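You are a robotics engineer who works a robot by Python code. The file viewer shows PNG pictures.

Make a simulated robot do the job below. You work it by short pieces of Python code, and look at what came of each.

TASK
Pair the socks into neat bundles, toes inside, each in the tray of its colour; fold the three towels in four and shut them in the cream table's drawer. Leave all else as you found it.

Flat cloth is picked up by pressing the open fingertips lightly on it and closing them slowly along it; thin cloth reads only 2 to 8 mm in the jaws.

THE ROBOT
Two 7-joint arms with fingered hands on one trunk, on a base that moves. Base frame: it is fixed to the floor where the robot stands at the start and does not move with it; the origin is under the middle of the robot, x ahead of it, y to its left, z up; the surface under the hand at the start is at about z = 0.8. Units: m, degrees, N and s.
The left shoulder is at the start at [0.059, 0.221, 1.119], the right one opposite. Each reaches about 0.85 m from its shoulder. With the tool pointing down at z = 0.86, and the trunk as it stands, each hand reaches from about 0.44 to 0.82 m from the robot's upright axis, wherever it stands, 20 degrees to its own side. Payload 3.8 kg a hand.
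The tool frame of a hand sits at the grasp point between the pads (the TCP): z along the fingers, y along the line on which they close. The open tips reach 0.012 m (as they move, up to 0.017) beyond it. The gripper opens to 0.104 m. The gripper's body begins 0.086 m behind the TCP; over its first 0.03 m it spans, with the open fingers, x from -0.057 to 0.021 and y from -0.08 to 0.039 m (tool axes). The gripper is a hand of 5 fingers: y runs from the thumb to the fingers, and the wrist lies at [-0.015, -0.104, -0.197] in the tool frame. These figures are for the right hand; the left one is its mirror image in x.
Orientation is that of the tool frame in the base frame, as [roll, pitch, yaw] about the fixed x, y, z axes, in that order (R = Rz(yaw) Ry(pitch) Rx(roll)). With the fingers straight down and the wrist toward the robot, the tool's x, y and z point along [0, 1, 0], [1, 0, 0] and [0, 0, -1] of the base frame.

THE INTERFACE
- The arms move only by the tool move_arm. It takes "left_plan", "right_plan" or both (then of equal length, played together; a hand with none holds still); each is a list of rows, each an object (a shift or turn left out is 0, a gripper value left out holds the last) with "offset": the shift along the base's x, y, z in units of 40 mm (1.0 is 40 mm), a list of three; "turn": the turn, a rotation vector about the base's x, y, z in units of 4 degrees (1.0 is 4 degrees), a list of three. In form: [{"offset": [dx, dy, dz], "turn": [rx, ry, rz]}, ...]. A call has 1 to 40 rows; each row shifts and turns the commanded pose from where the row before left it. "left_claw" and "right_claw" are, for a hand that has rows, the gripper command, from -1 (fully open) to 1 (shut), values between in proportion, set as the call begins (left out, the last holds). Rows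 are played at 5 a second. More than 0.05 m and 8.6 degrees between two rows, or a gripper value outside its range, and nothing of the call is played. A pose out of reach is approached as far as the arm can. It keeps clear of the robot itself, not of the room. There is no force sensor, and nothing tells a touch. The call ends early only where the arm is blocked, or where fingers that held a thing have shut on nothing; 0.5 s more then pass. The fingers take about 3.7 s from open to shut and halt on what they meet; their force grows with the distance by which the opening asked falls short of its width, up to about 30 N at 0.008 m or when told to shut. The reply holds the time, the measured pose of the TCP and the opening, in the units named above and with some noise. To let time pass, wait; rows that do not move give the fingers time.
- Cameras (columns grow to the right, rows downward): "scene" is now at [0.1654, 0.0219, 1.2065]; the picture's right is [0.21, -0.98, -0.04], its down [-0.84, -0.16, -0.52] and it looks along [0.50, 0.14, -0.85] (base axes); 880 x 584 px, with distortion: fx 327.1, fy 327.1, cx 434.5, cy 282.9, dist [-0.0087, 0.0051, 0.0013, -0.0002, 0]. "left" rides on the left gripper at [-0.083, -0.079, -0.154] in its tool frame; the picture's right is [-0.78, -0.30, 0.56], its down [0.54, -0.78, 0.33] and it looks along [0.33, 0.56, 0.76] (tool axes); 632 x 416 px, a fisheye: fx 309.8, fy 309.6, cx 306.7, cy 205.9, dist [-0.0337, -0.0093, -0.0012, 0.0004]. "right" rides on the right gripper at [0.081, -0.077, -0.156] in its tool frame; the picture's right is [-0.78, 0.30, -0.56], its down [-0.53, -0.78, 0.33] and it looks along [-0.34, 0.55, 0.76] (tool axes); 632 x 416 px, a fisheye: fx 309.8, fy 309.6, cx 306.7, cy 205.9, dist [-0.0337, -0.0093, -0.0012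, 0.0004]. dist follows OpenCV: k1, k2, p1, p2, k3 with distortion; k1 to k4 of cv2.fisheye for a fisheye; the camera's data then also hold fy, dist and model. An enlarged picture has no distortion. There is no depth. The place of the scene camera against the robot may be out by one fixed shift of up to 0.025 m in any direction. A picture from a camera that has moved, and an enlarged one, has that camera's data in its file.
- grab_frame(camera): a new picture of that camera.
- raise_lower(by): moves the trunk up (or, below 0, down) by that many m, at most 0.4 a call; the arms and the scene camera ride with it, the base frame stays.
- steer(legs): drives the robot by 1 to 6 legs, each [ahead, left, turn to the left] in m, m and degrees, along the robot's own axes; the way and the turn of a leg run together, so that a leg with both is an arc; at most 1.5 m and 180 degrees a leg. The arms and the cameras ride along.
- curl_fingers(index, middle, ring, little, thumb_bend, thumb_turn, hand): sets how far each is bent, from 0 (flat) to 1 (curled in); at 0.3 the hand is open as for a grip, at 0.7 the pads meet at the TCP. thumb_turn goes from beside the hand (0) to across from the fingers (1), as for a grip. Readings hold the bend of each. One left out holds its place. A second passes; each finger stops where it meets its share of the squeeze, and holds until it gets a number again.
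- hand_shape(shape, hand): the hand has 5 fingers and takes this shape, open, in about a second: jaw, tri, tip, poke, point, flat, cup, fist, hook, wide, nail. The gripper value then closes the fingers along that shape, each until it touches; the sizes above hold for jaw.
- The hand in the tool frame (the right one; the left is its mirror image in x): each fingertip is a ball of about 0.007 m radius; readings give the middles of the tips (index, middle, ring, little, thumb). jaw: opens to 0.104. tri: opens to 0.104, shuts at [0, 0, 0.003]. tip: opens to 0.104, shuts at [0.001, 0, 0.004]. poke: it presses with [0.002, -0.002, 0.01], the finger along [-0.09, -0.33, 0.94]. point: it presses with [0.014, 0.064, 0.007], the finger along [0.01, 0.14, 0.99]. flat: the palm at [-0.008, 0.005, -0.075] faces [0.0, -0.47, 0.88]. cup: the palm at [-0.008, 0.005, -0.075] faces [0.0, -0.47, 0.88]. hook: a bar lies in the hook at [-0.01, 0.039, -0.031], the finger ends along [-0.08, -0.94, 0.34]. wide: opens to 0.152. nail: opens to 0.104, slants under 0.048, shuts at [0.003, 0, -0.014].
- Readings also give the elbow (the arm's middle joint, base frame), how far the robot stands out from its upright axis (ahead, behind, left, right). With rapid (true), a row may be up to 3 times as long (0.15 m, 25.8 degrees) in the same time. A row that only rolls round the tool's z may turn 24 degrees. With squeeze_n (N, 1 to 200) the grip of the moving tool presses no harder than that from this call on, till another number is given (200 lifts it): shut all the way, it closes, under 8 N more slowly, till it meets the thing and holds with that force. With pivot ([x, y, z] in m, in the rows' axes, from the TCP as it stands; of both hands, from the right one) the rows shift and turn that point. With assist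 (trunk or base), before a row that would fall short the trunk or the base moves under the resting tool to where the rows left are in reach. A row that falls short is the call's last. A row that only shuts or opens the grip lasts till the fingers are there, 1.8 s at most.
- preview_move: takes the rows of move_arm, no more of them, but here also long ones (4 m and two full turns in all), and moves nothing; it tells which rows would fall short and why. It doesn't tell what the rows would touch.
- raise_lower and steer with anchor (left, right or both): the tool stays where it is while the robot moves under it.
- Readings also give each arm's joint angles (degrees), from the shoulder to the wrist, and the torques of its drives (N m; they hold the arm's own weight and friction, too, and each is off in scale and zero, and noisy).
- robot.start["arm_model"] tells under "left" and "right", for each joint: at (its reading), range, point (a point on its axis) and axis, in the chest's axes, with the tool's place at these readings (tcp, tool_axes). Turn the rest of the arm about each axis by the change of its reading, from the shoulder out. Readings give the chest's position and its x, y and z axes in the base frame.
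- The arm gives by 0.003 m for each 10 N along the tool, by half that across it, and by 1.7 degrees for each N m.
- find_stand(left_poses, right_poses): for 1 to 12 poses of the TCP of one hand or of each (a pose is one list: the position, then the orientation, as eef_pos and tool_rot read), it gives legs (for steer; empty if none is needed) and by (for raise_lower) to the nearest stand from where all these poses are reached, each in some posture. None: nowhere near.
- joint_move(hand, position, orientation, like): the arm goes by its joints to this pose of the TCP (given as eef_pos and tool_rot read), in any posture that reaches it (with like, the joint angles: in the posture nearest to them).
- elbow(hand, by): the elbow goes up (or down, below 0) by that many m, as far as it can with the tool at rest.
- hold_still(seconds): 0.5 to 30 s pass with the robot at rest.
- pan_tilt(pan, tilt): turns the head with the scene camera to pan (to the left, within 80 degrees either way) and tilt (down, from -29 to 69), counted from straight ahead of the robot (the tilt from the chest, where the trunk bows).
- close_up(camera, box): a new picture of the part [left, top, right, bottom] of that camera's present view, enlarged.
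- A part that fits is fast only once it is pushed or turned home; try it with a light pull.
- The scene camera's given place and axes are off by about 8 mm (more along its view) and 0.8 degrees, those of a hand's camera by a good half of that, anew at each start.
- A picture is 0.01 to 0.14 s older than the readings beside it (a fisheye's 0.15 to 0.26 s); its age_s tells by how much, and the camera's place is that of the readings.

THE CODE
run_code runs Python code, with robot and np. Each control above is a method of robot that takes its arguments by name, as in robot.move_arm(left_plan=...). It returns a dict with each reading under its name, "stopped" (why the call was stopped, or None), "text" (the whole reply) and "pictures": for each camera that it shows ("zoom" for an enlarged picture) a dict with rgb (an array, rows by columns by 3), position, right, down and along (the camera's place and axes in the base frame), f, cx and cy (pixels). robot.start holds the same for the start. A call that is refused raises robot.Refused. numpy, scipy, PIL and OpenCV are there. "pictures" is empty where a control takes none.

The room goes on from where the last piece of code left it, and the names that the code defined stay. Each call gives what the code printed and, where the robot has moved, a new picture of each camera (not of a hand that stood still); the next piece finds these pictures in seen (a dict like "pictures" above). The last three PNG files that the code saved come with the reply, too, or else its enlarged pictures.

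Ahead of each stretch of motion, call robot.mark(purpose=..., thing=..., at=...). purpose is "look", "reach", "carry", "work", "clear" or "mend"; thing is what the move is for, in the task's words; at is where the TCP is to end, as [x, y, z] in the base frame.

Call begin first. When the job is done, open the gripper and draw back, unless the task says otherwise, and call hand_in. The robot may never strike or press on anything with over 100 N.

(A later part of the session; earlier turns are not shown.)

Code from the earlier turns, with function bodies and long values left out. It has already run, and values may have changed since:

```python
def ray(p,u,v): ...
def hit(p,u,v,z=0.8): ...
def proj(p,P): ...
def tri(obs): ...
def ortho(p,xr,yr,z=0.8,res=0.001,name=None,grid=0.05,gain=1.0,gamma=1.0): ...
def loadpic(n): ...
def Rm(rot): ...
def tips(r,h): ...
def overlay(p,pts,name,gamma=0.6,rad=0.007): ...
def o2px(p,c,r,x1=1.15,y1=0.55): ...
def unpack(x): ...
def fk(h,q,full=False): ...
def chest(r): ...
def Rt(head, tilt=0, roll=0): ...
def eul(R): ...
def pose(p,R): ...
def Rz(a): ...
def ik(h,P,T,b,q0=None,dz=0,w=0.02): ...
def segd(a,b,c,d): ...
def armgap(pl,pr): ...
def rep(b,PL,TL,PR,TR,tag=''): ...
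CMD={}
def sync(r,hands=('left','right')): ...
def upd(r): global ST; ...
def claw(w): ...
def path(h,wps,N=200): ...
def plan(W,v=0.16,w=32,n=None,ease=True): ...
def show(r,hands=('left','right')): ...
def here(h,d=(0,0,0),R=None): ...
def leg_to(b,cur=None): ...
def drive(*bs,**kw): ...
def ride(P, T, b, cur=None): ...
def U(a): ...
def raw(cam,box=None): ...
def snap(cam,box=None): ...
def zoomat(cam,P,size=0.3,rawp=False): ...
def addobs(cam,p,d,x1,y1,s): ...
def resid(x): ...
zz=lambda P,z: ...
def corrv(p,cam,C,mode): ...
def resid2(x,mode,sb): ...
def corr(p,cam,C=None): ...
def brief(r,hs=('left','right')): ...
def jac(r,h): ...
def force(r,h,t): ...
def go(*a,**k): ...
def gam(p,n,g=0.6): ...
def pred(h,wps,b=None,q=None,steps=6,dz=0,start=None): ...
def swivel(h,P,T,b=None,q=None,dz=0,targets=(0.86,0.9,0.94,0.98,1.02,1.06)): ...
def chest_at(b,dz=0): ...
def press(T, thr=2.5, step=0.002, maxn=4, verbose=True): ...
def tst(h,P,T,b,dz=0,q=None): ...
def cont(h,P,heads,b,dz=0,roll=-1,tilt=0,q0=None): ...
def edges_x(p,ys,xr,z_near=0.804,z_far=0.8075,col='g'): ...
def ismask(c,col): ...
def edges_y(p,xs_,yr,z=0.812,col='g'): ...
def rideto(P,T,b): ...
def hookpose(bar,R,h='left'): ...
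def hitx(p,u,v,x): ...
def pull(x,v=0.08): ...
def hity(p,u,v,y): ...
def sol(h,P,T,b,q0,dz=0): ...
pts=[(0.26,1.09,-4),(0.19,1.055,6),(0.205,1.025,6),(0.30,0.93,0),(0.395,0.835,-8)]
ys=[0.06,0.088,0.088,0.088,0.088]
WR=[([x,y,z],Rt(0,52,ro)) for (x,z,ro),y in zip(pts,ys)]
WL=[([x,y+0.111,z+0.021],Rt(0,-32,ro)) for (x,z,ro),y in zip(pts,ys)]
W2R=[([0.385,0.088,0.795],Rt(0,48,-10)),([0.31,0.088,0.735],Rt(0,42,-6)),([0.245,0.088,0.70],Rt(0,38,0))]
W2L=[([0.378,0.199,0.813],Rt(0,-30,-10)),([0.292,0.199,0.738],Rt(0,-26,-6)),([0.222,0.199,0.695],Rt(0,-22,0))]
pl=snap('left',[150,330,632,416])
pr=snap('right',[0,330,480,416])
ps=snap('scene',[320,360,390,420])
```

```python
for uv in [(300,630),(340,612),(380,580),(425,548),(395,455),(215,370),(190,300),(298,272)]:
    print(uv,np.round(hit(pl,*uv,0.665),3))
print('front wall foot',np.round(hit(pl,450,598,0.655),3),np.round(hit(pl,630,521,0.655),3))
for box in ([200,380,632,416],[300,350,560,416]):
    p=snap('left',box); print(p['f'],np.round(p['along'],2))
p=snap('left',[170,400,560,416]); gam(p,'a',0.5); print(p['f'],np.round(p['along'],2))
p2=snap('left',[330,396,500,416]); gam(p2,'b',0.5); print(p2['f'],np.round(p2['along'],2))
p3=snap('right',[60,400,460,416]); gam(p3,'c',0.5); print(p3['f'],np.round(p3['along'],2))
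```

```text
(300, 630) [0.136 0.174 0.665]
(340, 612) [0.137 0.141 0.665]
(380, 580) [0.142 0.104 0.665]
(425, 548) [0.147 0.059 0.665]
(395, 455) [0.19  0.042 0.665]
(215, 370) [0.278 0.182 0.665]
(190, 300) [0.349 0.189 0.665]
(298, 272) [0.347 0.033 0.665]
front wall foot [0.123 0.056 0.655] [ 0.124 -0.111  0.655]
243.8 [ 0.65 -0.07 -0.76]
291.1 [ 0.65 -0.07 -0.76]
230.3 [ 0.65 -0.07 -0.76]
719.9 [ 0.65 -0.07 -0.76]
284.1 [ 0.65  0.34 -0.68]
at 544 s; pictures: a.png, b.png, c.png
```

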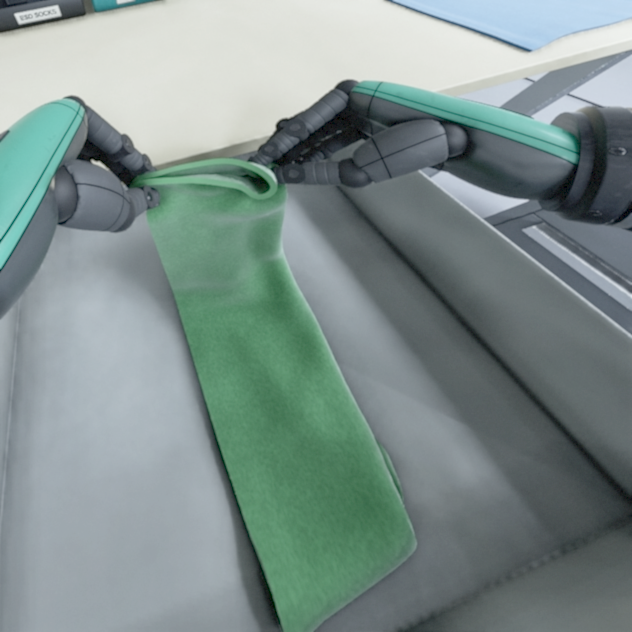

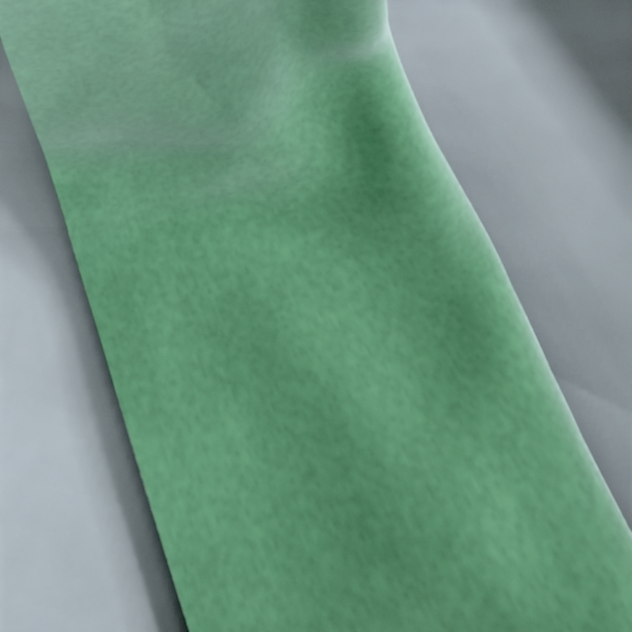

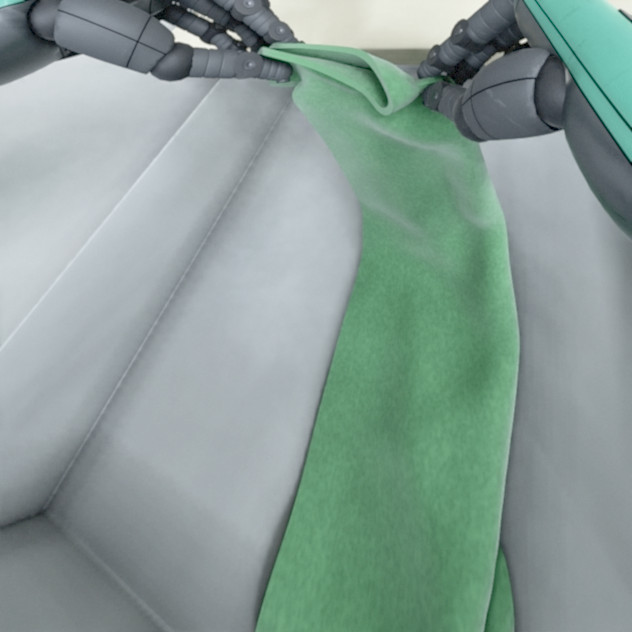

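```python
def both(pts,tl=-32,tr=52):
    return ([([x,0.088+0.111,z+0.021],Rt(0,tl,ro)) for x,z,ro in pts],[([x,0.088,z],Rt(0,tr,ro)) for x,z,ro in pts])
WL,WR=both([(0.32,0.94,-2),(0.235,1.045,4),(0.20,1.115,5)])
pred('left',WL); pred('right',WR)
robot.mark(purpose="mend",thing="green towel",at=[0.20,0.088,1.115])
r=go(L=WL,R=WR,v=0.12)
r=robot.hold_still(seconds=0.5); upd(r)
ps=snap('scene',[220,300,420,430]); gam(ps,'a',0.5)
pl=snap('left',[200,330,560,416]); gam(pl,'b',0.5)
pr=snap('right',[100,330,460,416]); gam(pr,'c',0.5)
```

```text
left [0.32  0.199 0.961] err 0.0 q [ 14.  54.   4. 112.  73. -66.  28.] elbow [-0.094  0.379  1.004] minz 0.969
left [0.235 0.199 1.066] err 0.0 q [ 11.  61.  23. 124.  87. -84.  37.] elbow [-0.109  0.4    1.036] minz 1.011
left [0.2   0.199 1.136] err 0.0 q [ 17.  66.  29. 124.  97. -91.  43.] elbow [-0.101  0.413  1.07 ] minz 1.041
right [0.32  0.088 0.94 ] err 0.0 q [  91.   22. -103.  101.   20.  -37.  139.] elbow [ 0.132 -0.383  1.13 ] minz 1.066
right [0.235 0.088 1.045] err 0.0 q [105.  27. -99. 119.  41. -45. 135.] elbow [ 0.124 -0.408  1.203] minz 1.143
right [0.2   0.088 1.115] err 0.0 q [114.  28. -93. 124.  54. -49. 133.] elbow [ 0.113 -0.412  1.246] minz 1.210
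t 548.2 stopped None base [-0.1896, -0.0793, -0.3] chest [-0.1857, -0.0805, 1.1731]
  left [0.1995, 0.1986, 1.1349] err mm [-0.5 -0.4 -1.1] deg [ 0.3 -0.3  0.1] w 0.0 elb [-0.104, 0.414, 1.072] q [15.3, 66.9, 29.9, 125.0, 97.3, -90.7, 42.9]
     tq [7.18, 11.07, 6.64, -0.65, -0.41, 0.75, 0.0] bend [0.68, 0.7, 0.72, 0.72, 0.7, 1.0] tipz [1.1344 1.124  1.121  1.123  1.1319]
  right [0.2008, 0.0893, 1.1157] err mm [0.8 1.3 0.7] deg [ 0.  -0.1  0. ] w 0.0 elb [0.114, -0.4109, 1.246] q [113.5, 27.4, -92.7, 123.6, 54.2, -49.1, 132.6]
     tq [13.19, 1.35, 5.81, -0.66, -0.7, -0.42, -0.31] bend [0.68, 0.7, 0.72, 0.72, 0.7, 1.0] tipz [1.1182 1.1015 1.0937 1.0881 1.1134]
at 550 s; pictures: scene, right, left, a.png, b.png, c.png
```

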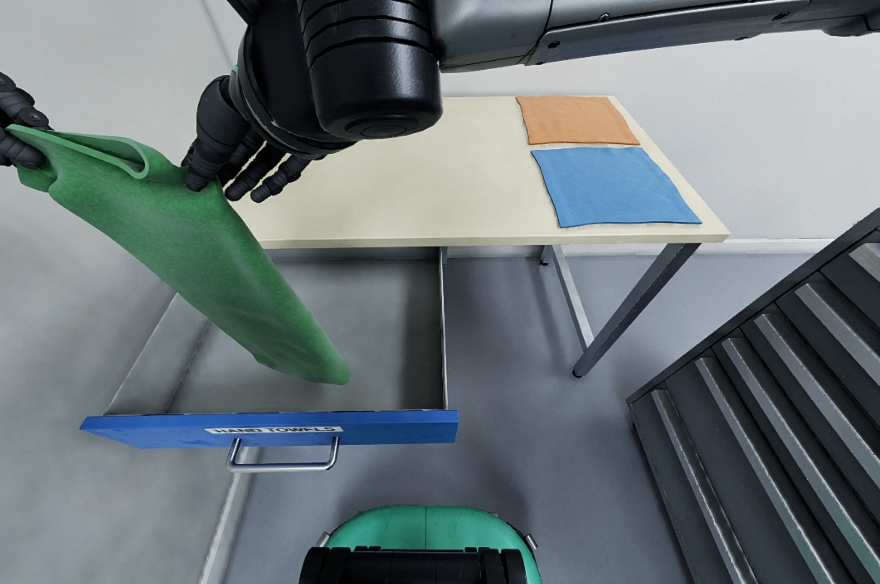

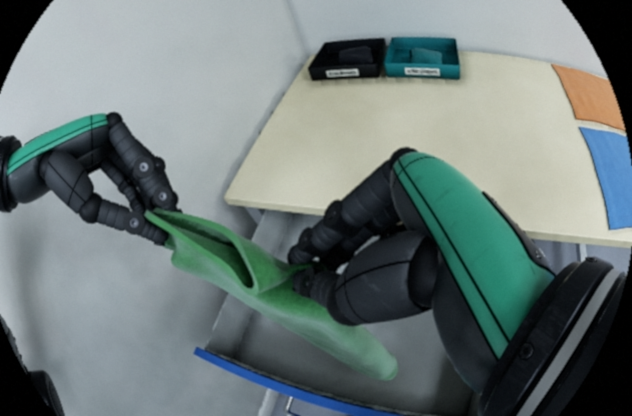

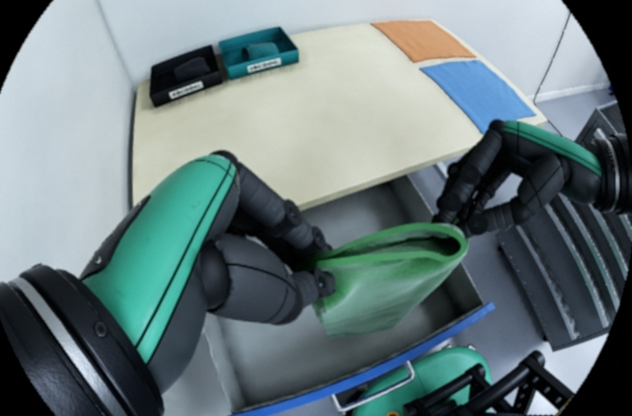

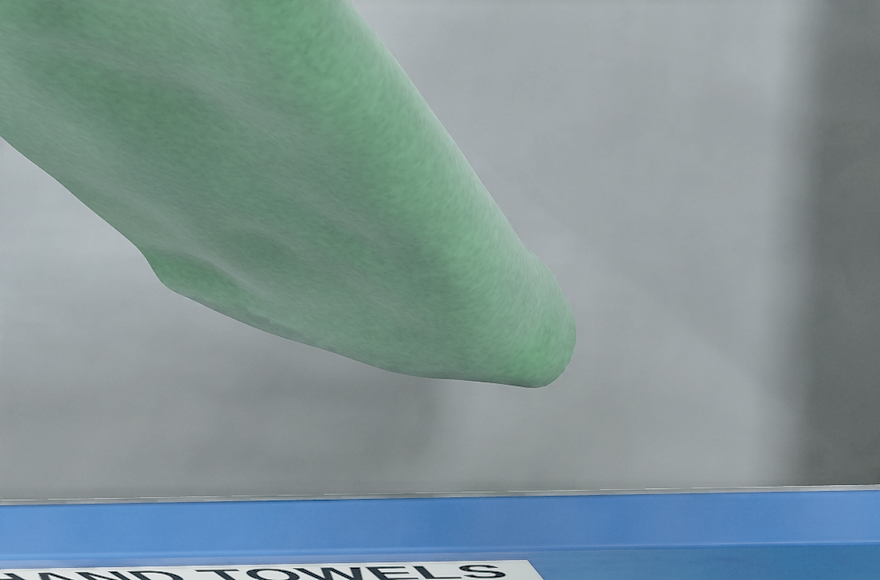

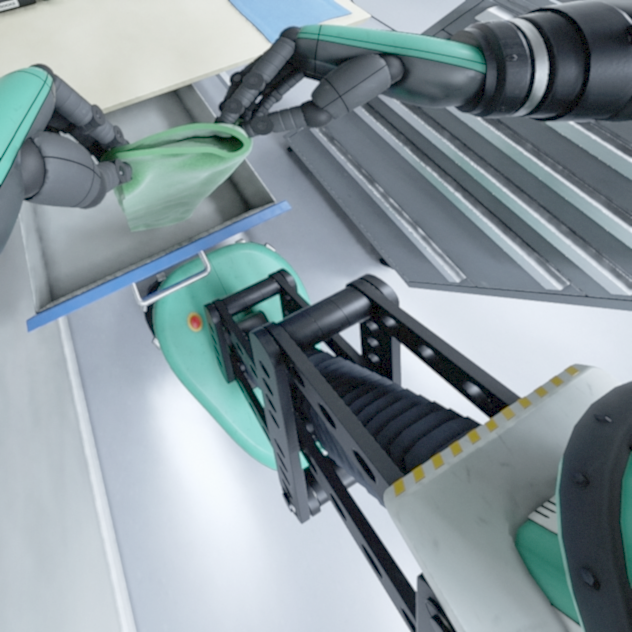

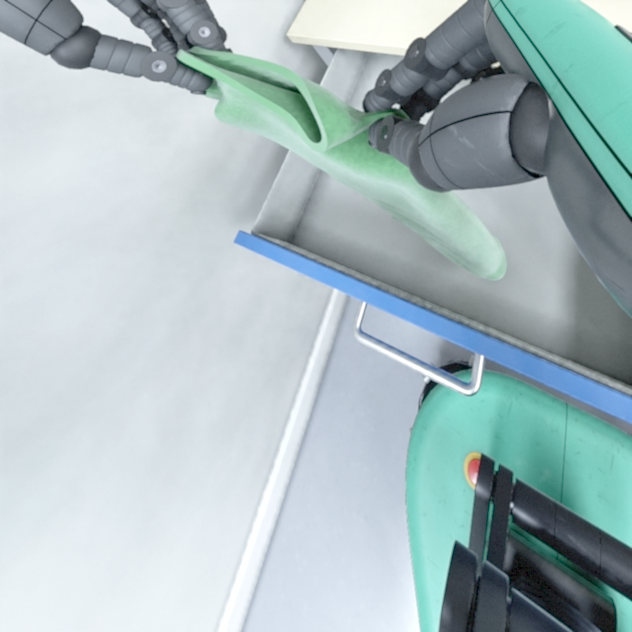

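```python
print(CMD)
p=snap('scene',None) if True else None
```

```text
{'left': (array([0.2  , 0.199, 1.136]), array([[-0.    ,  0.9962, -0.0872],
       [ 0.848 , -0.0462, -0.5279],
       [-0.5299, -0.0739, -0.8448]])), 'right': (array([0.2  , 0.088, 1.115]), array([[ 0.    ,  0.9962, -0.0872],
       [ 0.6157,  0.0687,  0.785 ],
       [ 0.788 , -0.0537, -0.6133]]))}
at 552 s; pictures: none, as the robot has not moved
```

```python
ps=snap('scene'); gam(ps,'a',0.8)
pl=snap('left'); gam(pl,'b',0.8)
pr=snap('right'); gam(pr,'c',0.8)
```

```text
at 552 s; pictures: a.png, b.png, c.png
```

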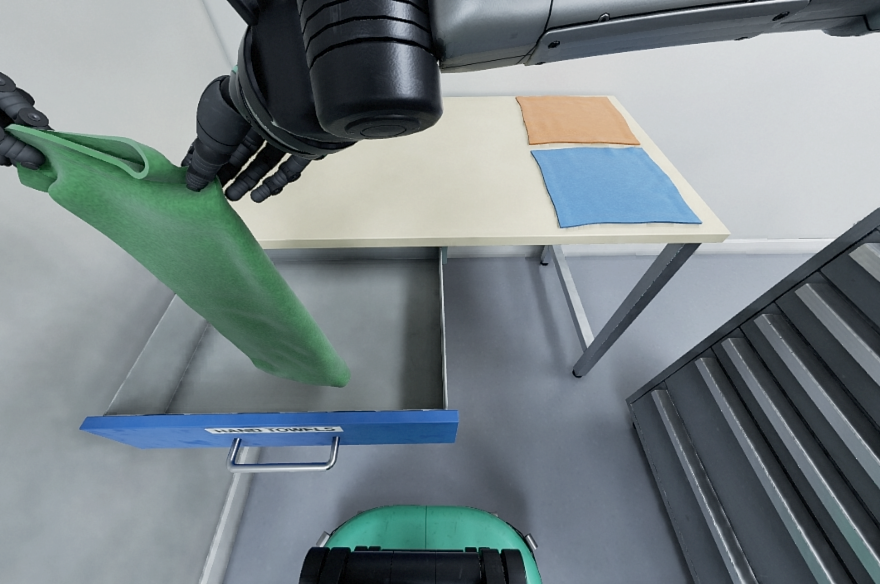

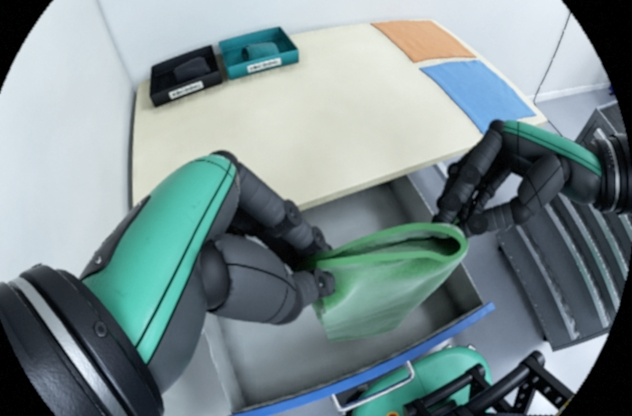

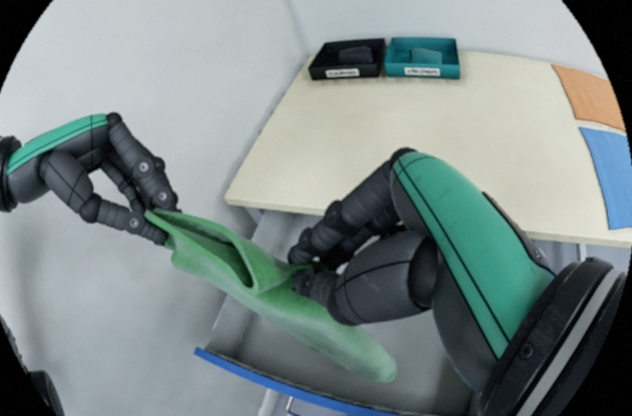

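```python
WL,WR=both([(0.185,1.095,5),(0.232,1.052,3),(0.31,0.975,-3),(0.385,0.90,-8)])
pred('left',WL);pred('right',WR)
r=go(L=WL,R=WR,v=0.10,dry=True)
```

```text
left [0.185 0.199 1.116] err 0.0 q [ 11.  61.  35. 129.  95. -94.  42.] elbow [-0.112  0.403  1.043] minz 1.043
left [0.232 0.199 1.073] err 0.0 q [ 10.  60.  25. 125.  87. -84.  37.] elbow [-0.111  0.4    1.036] minz 1.036
left [0.31  0.199 0.996] err 0.0 q [ 14.  56.   8. 115.  74. -69.  31.] elbow [-0.095  0.384  1.013] minz 1.013
left [0.385 0.199 0.921] err 0.0 q [ 23.  46.  -5. 100.  65. -57.  23.] elbow [-0.061  0.35   0.981] minz 0.981
right [0.185 0.088 1.095] err 0.0 q [111.  27. -94. 127.  49. -51. 137.] elbow [ 0.117 -0.411  1.235] minz 1.235
right [0.232 0.088 1.052] err 0.0 q [106.  26. -98. 120.  40. -46. 136.] elbow [ 0.124 -0.407  1.207] minz 1.207
right [0.31  0.088 0.975] err 0.0 q [  95.   22. -102.  106.   24.  -41.  139.] elbow [ 0.133 -0.388  1.152] minz 1.152
right [0.385 0.088 0.9  ] err 0.0 q [  84.   16. -102.   85.   11.  -33.  142.] elbow [ 0.133 -0.353  1.099] minz 1.099
18 rows; every row is in reach
left fingertips at the last pose, as now bent (base frame): [[0.39, 0.191, 0.92], [0.389, 0.206, 0.909], [0.384, 0.222, 0.906], [0.384, 0.243, 0.908], [0.374, 0.196, 0.915]]
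right fingertips at the last pose, as now bent (base frame): [[0.391, 0.096, 0.902], [0.392, 0.084, 0.887], [0.386, 0.071, 0.878], [0.386, 0.053, 0.873], [0.378, 0.091, 0.896]]
at 552 s; pictures: scene
```

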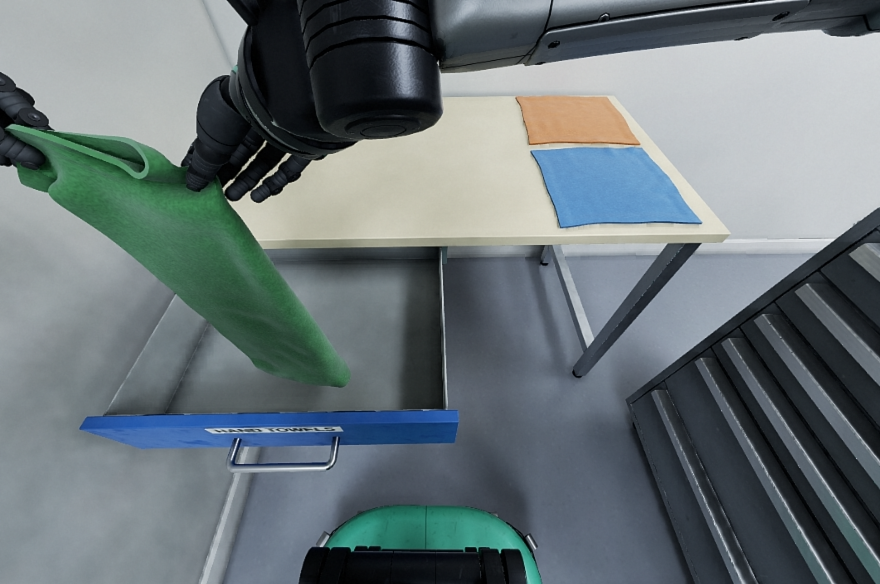

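```python
robot.mark(purpose='work',thing='green towel',at=[0.385,0.088,0.90])
r=go(L=WL,R=WR,v=0.11)
pz=snap('scene',[130,180,480,440]); gam(pz,'a',0.8)
pl=snap('left',[150,200,632,416]); gam(pl,'b',0.8)
```

```text
t 555.5 stopped None base [-0.1896, -0.0793, -0.3] chest [-0.1859, -0.0806, 1.172]
  left [0.3843, 0.1983, 0.9205] err mm [-0.7 -0.7 -0.5] deg [ 0.1  0.1 -0.2] w 0.0 elb [-0.062, 0.3521, 0.983] q [22.7, 47.2, -6.0, 100.2, 65.1, -57.0, 23.6]
     tq [12.1, 9.46, 7.42, 4.67, 0.09, 1.04, 0.04] bend [0.68, 0.69, 0.72, 0.72, 0.7, 1.0] tipz [0.921  0.9095 0.9065 0.9088 0.9157]
  right [0.3858, 0.0891, 0.9004] err mm [0.8 1.1 0.4] deg [0.2 0.1 0.1] w 0.0 elb [0.134, -0.353, 1.098] q [84.2, 15.5, -102.4, 85.3, 10.8, -33.0, 141.8]
     tq [16.48, 0.35, 7.22, 1.83, -0.76, -0.56, -0.25] bend [0.68, 0.7, 0.72, 0.72, 0.7, 1.0] tipz [0.9026 0.887  0.8784 0.8729 0.8969]
at 556 s; pictures: scene, right, left, a.png, b.png
```

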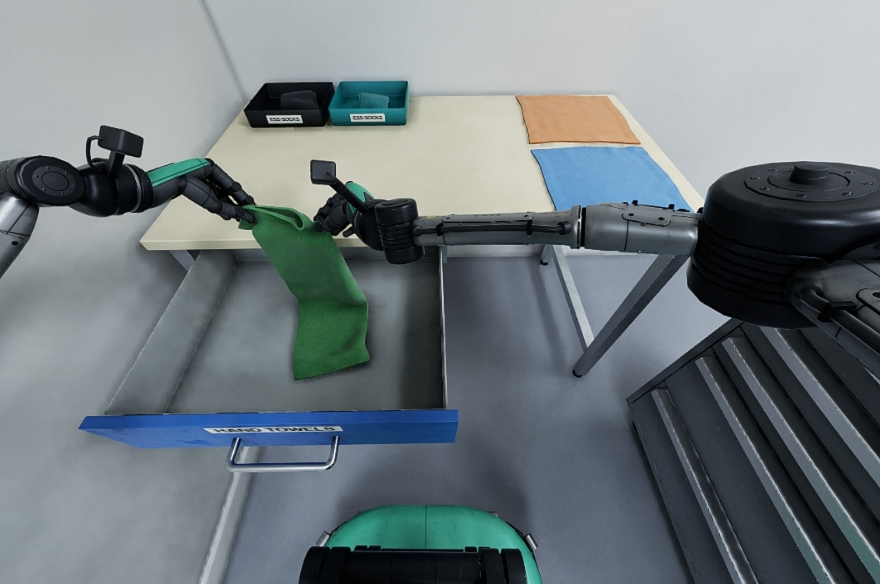

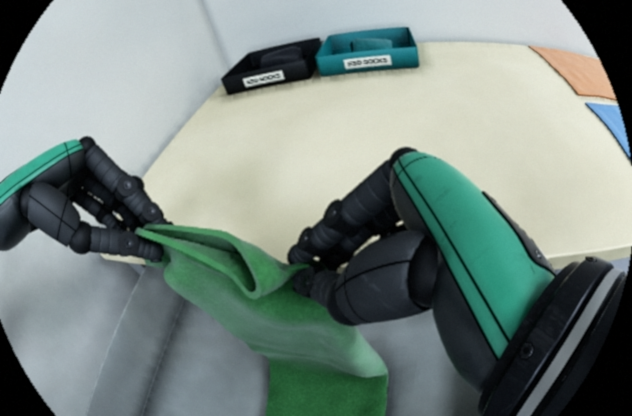

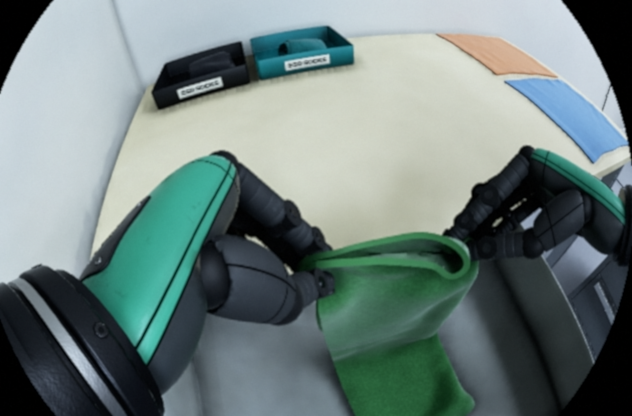

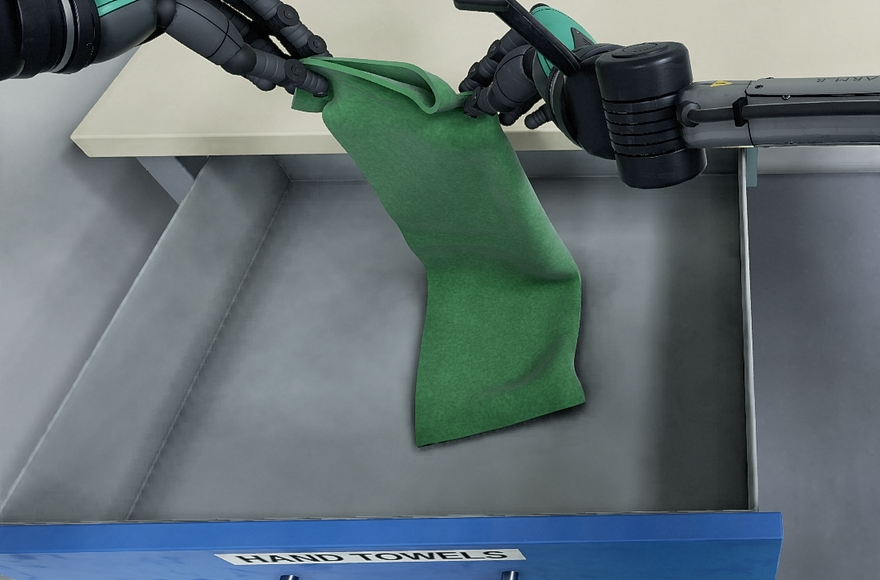

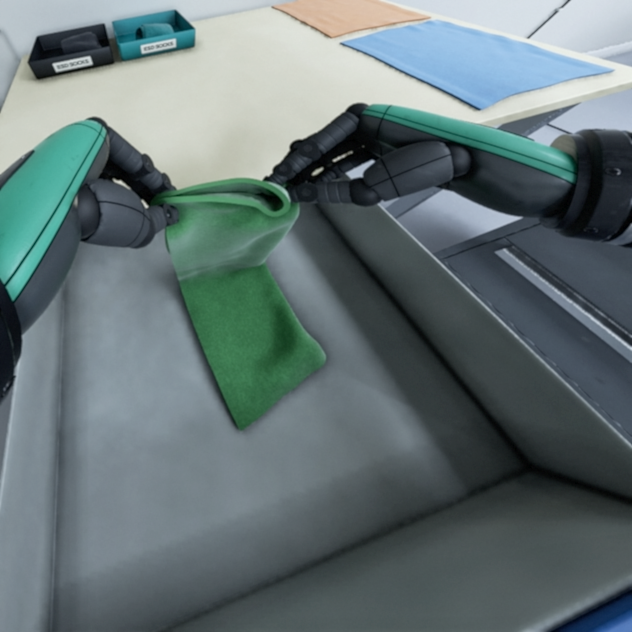

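```python
for nm,u,v in [('hem corner',417,446),('spine corner',585,403),('spine mid',574,372),('spine far',580,275),('hem far',426,268),('hem mid',416,380)]:
    print(nm,np.round(hit(pz,u,v,0.66),3))
for nm,u,v in [('hem corner',241,429),('spine corner',326,362),('spine far',265,266),('hem far',181,280)]:
    print('L',nm,np.round(hit(pl,u,v,0.66),3))
print(tri([(pz,417,446),(pl,241,429)]),tri([(pz,585,403),(pl,326,362)]))
_=ortho(pz,(0.12,0.48),(-0.05,0.30),z=0.66,res=0.0005,name='a.png',gamma=0.7)
_=ortho(pl,(0.12,0.48),(-0.05,0.30),z=0.66,res=0.0005,name='b.png',gamma=0.7)
pr=snap('right',[120,170,420,416]);gam(pr,'c',0.7)
```

```text
hem corner [0.209 0.166 0.66 ]
spine corner [0.248 0.026 0.66 ]
spine mid [0.279 0.04  0.66 ]
spine far [0.388 0.048 0.66 ]
hem far [0.398 0.207 0.66 ]
hem mid [0.271 0.184 0.66 ]
L hem corner [0.208 0.165 0.66 ]
L spine corner [0.239 0.029 0.66 ]
L spine far [0.366 0.044 0.66 ]
L hem far [0.379 0.19  0.66 ]
(array([0.208 , 0.1654, 0.6623]), [9.14450508418247e-06, 9.144505084127531e-06]) (array([0.2425, 0.0278, 0.665 ]), [0.004293462192819172, 0.004293462192819117])
at 556 s; pictures: a.png, b.png, c.png
```

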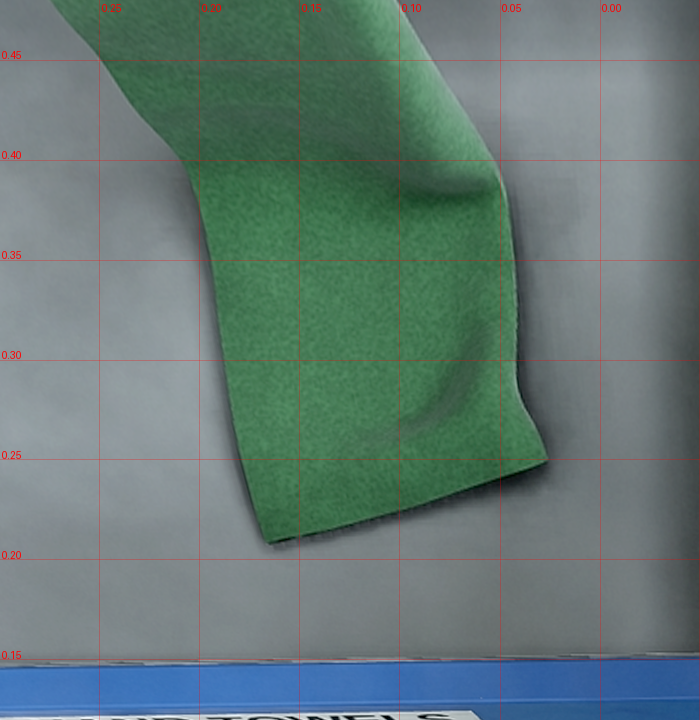

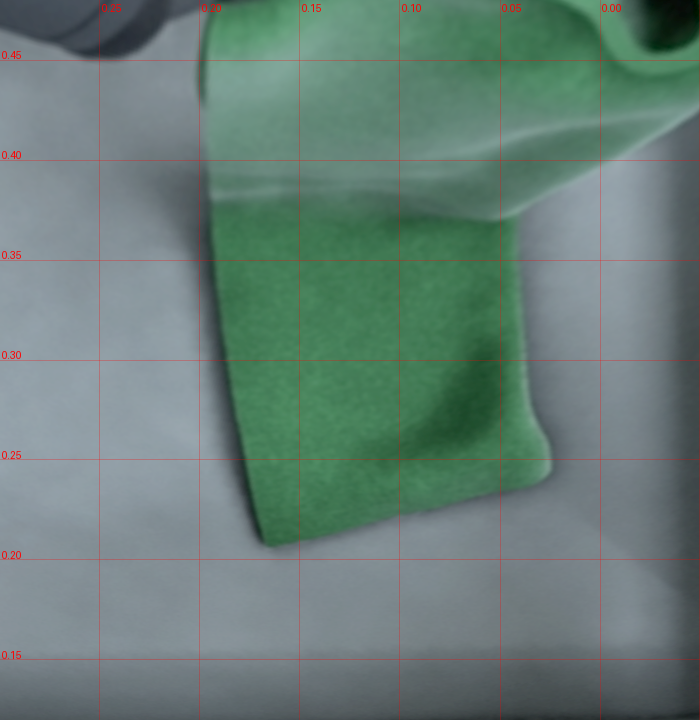

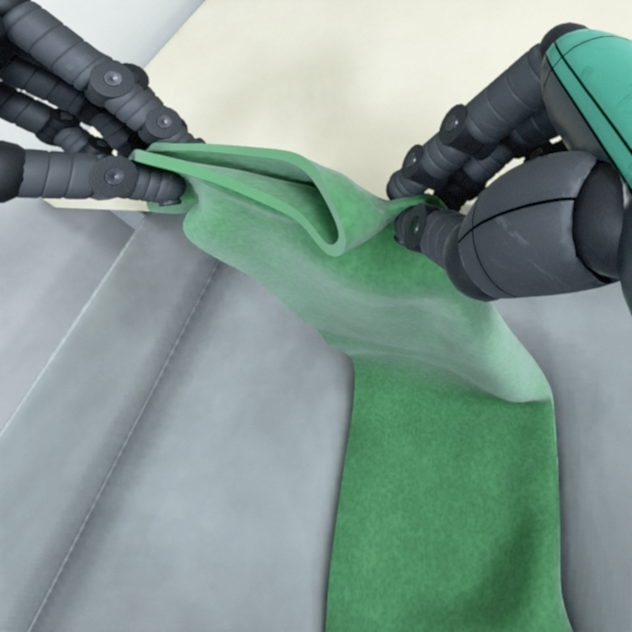

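```python
WR=[([0.398,0.082,0.85],Rt(2,50,-10)),([0.385,0.075,0.805],Rt(5,48,-12)),([0.335,0.064,0.755],Rt(8,43,-12)),([0.290,0.056,0.715],Rt(10,38,-12))]
WL=[([0.39,0.192,0.873],Rt(2,-31,-10)),([0.36,0.181,0.83],Rt(5,-30,-12)),([0.295,0.167,0.77],Rt(8,-26,-10)),([0.240,0.156,0.715],Rt(10,-22,-4))]
pred('left',WL);pred('right',WR)
r=go(L=WL,R=WR,v=0.10,dry=True)
```

```text
left [0.39  0.192 0.873] err 0.0 q [ 19.  44.  -8.  99.  58. -50.  25.] elbow [-0.072  0.339  0.964] minz 0.964
left [0.36  0.181 0.83 ] err 0.0 q [  7.  41.  -5. 105.  46. -43.  31.] elbow [-0.114  0.329  0.945] minz 0.945
left [0.295 0.167 0.77 ] err 0.0 q [ -7.  36.  -3. 113.  32. -41.  36.] elbow [-0.174  0.311  0.931] minz 0.931
left [0.24  0.156 0.715] err 0.0 q [-15.  34.  -5. 114.  25. -41.  37.] elbow [-0.207  0.3    0.929] minz 0.929
right [0.398 0.082 0.85 ] err 0.0 q [  79.   13. -103.   77.    3.  -29.  143.] elbow [ 0.127 -0.341  1.07 ] minz 1.070
right [0.385 0.075 0.805] err 0.0 q [  73.   13. -102.   75.   -6.  -27.  144.] elbow [ 0.115 -0.341  1.042] minz 1.042
right [0.335 0.064 0.755] err 0.0 q [  68.   15. -105.   80.  -12.  -31.  143.] elbow [ 0.103 -0.353  1.023] minz 1.023
right [0.29  0.056 0.715] err 0.0 q [  65.   16. -109.   83.  -15.  -36.  142.] elbow [ 0.093 -0.357  1.008] minz 1.008
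16 rows; every row is in reach
left fingertips at the last pose, as now bent (base frame): [[0.246, 0.149, 0.713], [0.244, 0.165, 0.704], [0.235, 0.181, 0.704], [0.233, 0.2, 0.71], [0.23, 0.153, 0.71]]
right fingertips at the last pose, as now bent (base frame): [[0.296, 0.065, 0.717], [0.298, 0.05, 0.704], [0.295, 0.035, 0.698], [0.298, 0.016, 0.698], [0.284, 0.057, 0.71]]
at 556 s; pictures: scene
```

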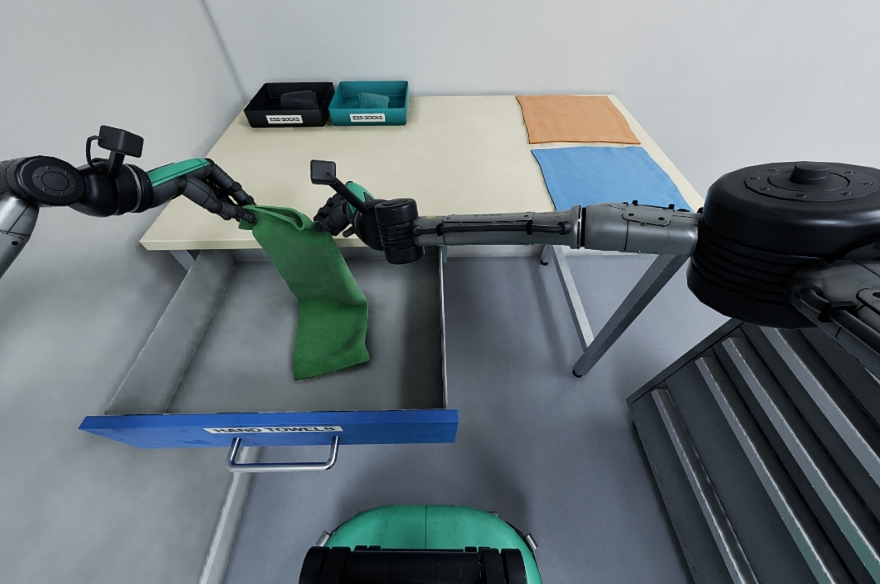

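```python
robot.mark(purpose='work',thing='green towel',at=[0.29,0.056,0.715])
r=go(L=WL,R=WR,v=0.10)
pz=snap('scene',[200,220,460,420]); gam(pz,'a',0.7)
pl=snap('left',[150,120,550,416]); gam(pl,'b',0.7)
pr=snap('right',[80,120,480,416]); gam(pr,'c',0.7)
```

```text
t 560.1 stopped None base [-0.1896, -0.0793, -0.3] chest [-0.1861, -0.0806, 1.1724]
  left [0.2398, 0.1553, 0.714] err mm [-0.2 -0.7 -1. ] deg [ 0.  -0.  -0.2] w 0.0 elb [-0.206, 0.302, 0.9311] q [-14.6, 34.0, -5.1, 113.9, 25.0, -41.0, 37.5]
     tq [3.8, 6.78, 4.32, 6.37, -0.05, 0.54, -0.02] bend [0.68, 0.69, 0.72, 0.72, 0.7, 1.0] tipz [0.7128 0.7038 0.7032 0.7099 0.709 ]
  right [0.2907, 0.0571, 0.7156] err mm [0.7 1.1 0.6] deg [-0.2  0.2 -0. ] w 0.0 elb [0.0932, -0.3568, 1.009] q [65.2, 16.1, -108.5, 82.8, -14.6, -35.8, 141.1]
     tq [15.79, -0.77, 6.33, 2.92, -0.7, -0.67, -0.27] bend [0.68, 0.7, 0.72, 0.72, 0.7, 1.0] tipz [0.7172 0.7042 0.6984 0.6979 0.7114]
at 560 s; pictures: scene, right, left, a.png, b.png, c.png
```

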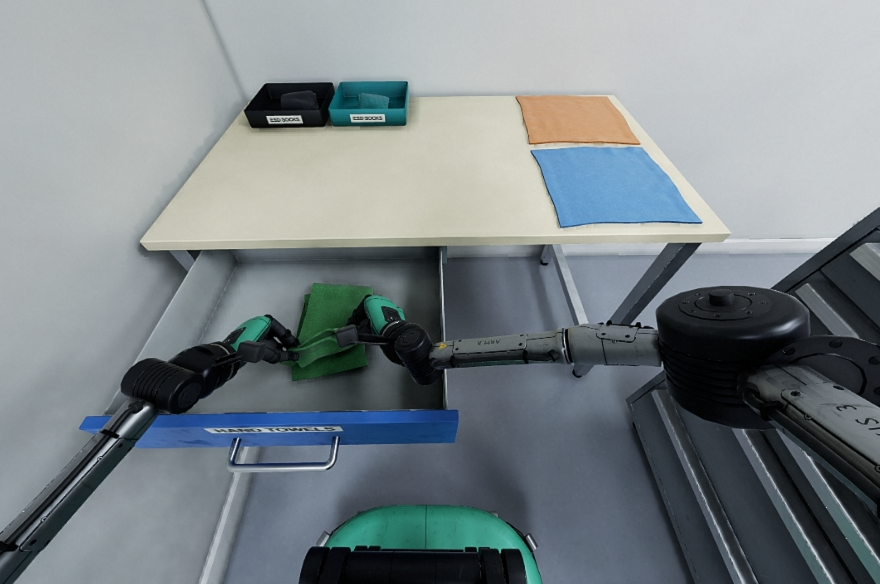

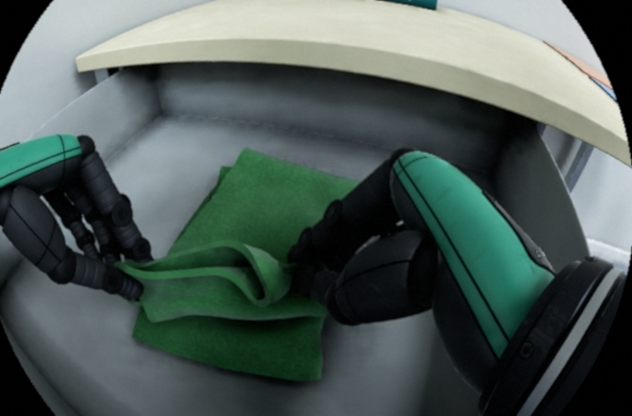

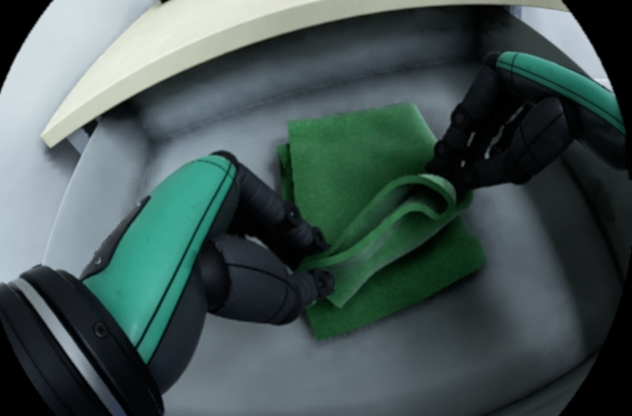

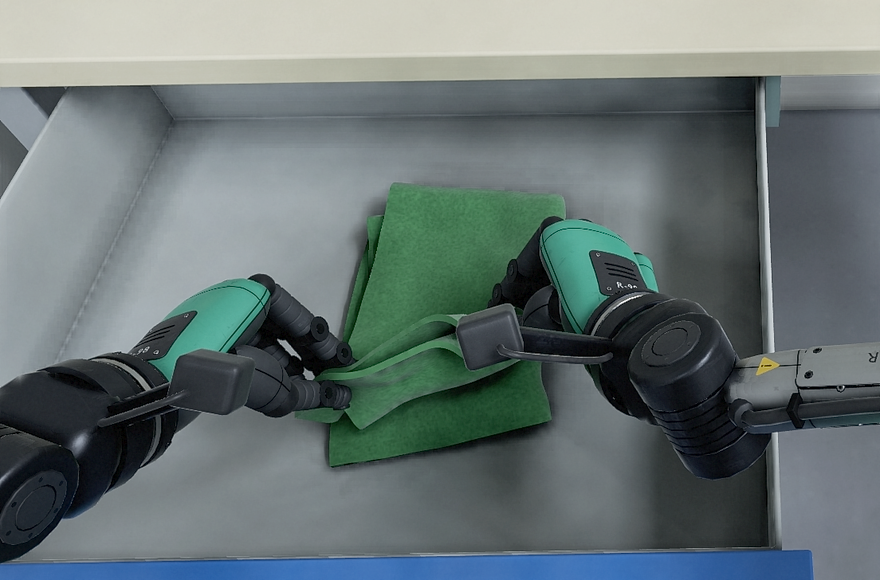

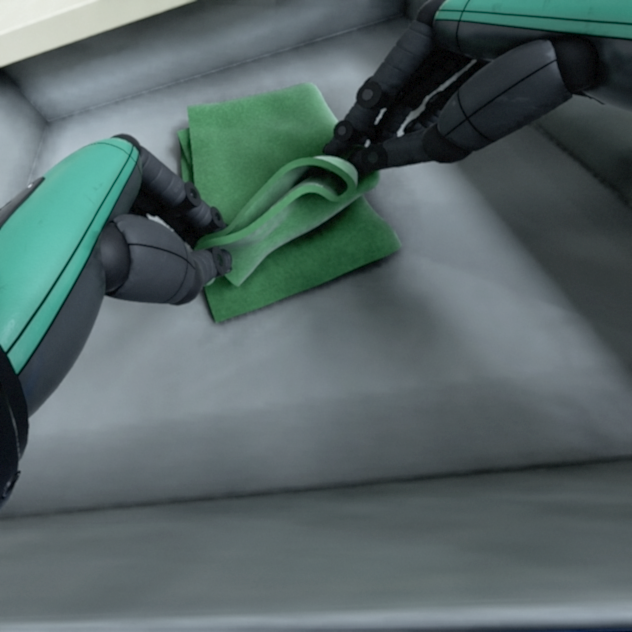

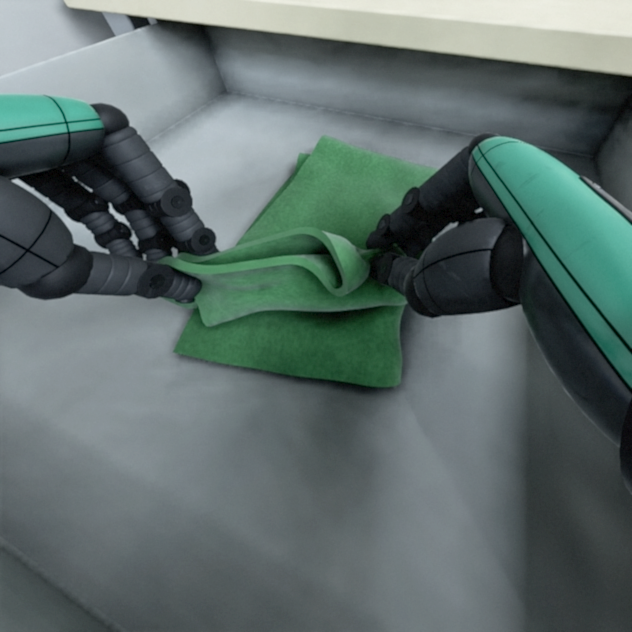

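```python
def T(nm,obs):
    X,e=tri(obs);print(nm,np.round(X,3),np.round(np.array(e)*1000,1));return X
T('crease hem',[(pz,359,428),(pl,237,286),(pr,207,326)])
T('lower hem corner',[(pz,330,467),(pl,216,322),(pr,175,352)])
T('lower spine corner',[(pz,551,419),(pl,400,248),(pr,399,386)])
T('fold hem',[(pz,391,184),(pl,188,106),(pr,321,138)])
T('fold hem2',[(pz,368,217),(pl,178,131),(pr,300,155)])
T('fold spine',[(pz,563,197),(pl,313,84)])
T('top spine',[(pl,343,198),(pr,341,294)])
T('crease spine',[(pl,378,178),(pr,404,303)])
pl2=snap('left',[270,150,490,330]); gam(pl2,'b',0.6)
pr2=snap('right',[90,210,340,350]); gam(pr2,'c',0.6)
pz2=snap('scene',[270,320,380,390]); gam(pz2,'a',0.6)
```

```text
crease hem [0.223 0.148 0.684] [0.8 1.1 0.5]
lower hem corner [0.206 0.17  0.663] [0.3 0.6 0.8]
lower spine corner [0.239 0.03  0.659] [2.2 2.1 0.5]
fold hem [0.419 0.172 0.689] [3.7 1.9 3.7]
fold hem2 [0.395 0.187 0.679] [2.7 1.6 2.2]
fold spine [0.419 0.038 0.675] [1.6 1.6]
top spine [0.256 0.071 0.715] [0.9 0.9]
crease spine [0.272 0.039 0.7  ] [1.1 1.1]
at 560 s; pictures: b.png, c.png, a.png
```

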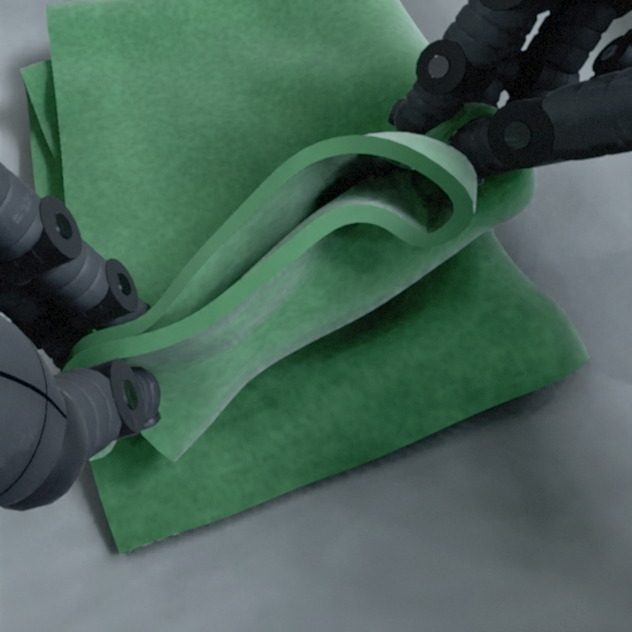

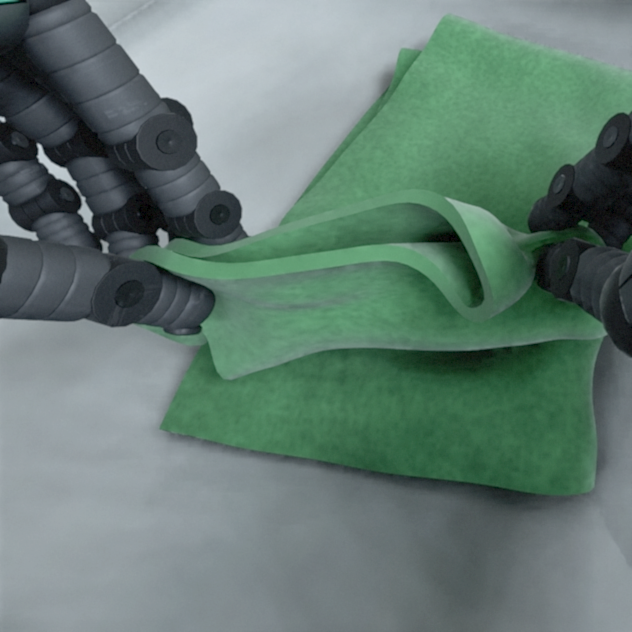

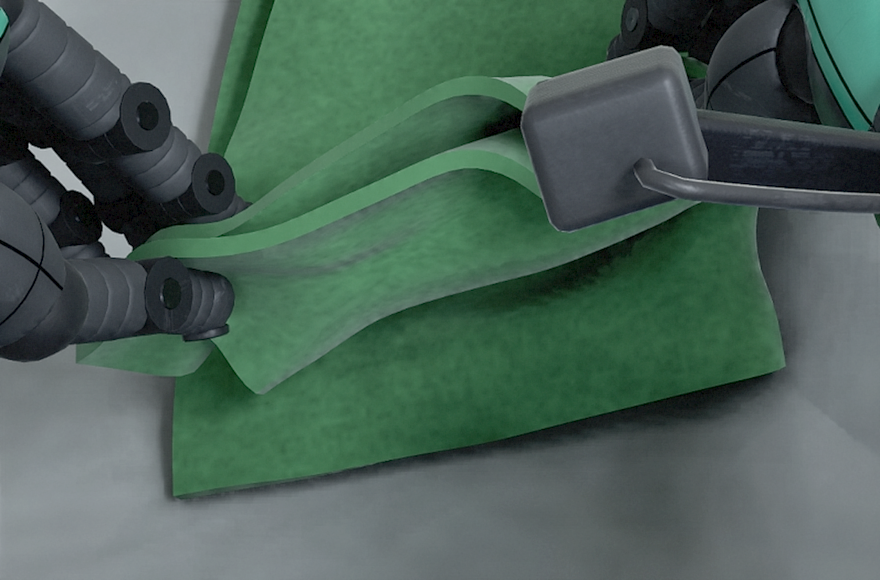

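```python
robot.mark(purpose='work',thing='green towel',at=[0.268,0.050,0.702])
r=go(L=[([0.216,0.151,0.697],Rt(10,-22,1))],R=[([0.268,0.051,0.703],Rt(10,38,-10))],v=0.06)
pl2=snap('left',[270,150,490,330]); gam(pl2,'b',0.6)
pr2=snap('right',[90,190,340,350]); gam(pr2,'c',0.6)
pz2=snap('scene',[260,320,390,410]); gam(pz2,'a',0.6)
```

```text
t 561.7 stopped None base [-0.1896, -0.0793, -0.3] chest [-0.1861, -0.0806, 1.1724]
  left [0.2161, 0.1508, 0.6965] err mm [ 0.1 -0.2 -0.5] deg [ 0.2  0.  -0.1] w 0.0 elb [-0.21, 0.3091, 0.9371] q [-15.9, 36.0, -6.2, 113.5, 28.5, -42.4, 36.4]
     tq [3.85, 7.02, 4.19, 6.07, -0.08, 0.27, -0.02] bend [0.68, 0.69, 0.72, 0.72, 0.7, 1.0] tipz [0.6949 0.6859 0.6858 0.6924 0.6925]
  right [0.2683, 0.0519, 0.7032] err mm [0.3 0.9 0.2] deg [-0.2 -0.1 -0.1] w 0.0 elb [0.086, -0.3652, 1.002] q [63.3, 17.7, -108.7, 85.0, -15.9, -36.0, 140.7]
     tq [14.45, 0.38, 6.37, 3.44, -0.85, -0.87, -0.27] bend [0.68, 0.7, 0.72, 0.72, 0.7, 1.0] tipz [0.7047 0.6917 0.686  0.6855 0.6992]
at 562 s; pictures: scene, right, left, b.png, c.png, a.png
```

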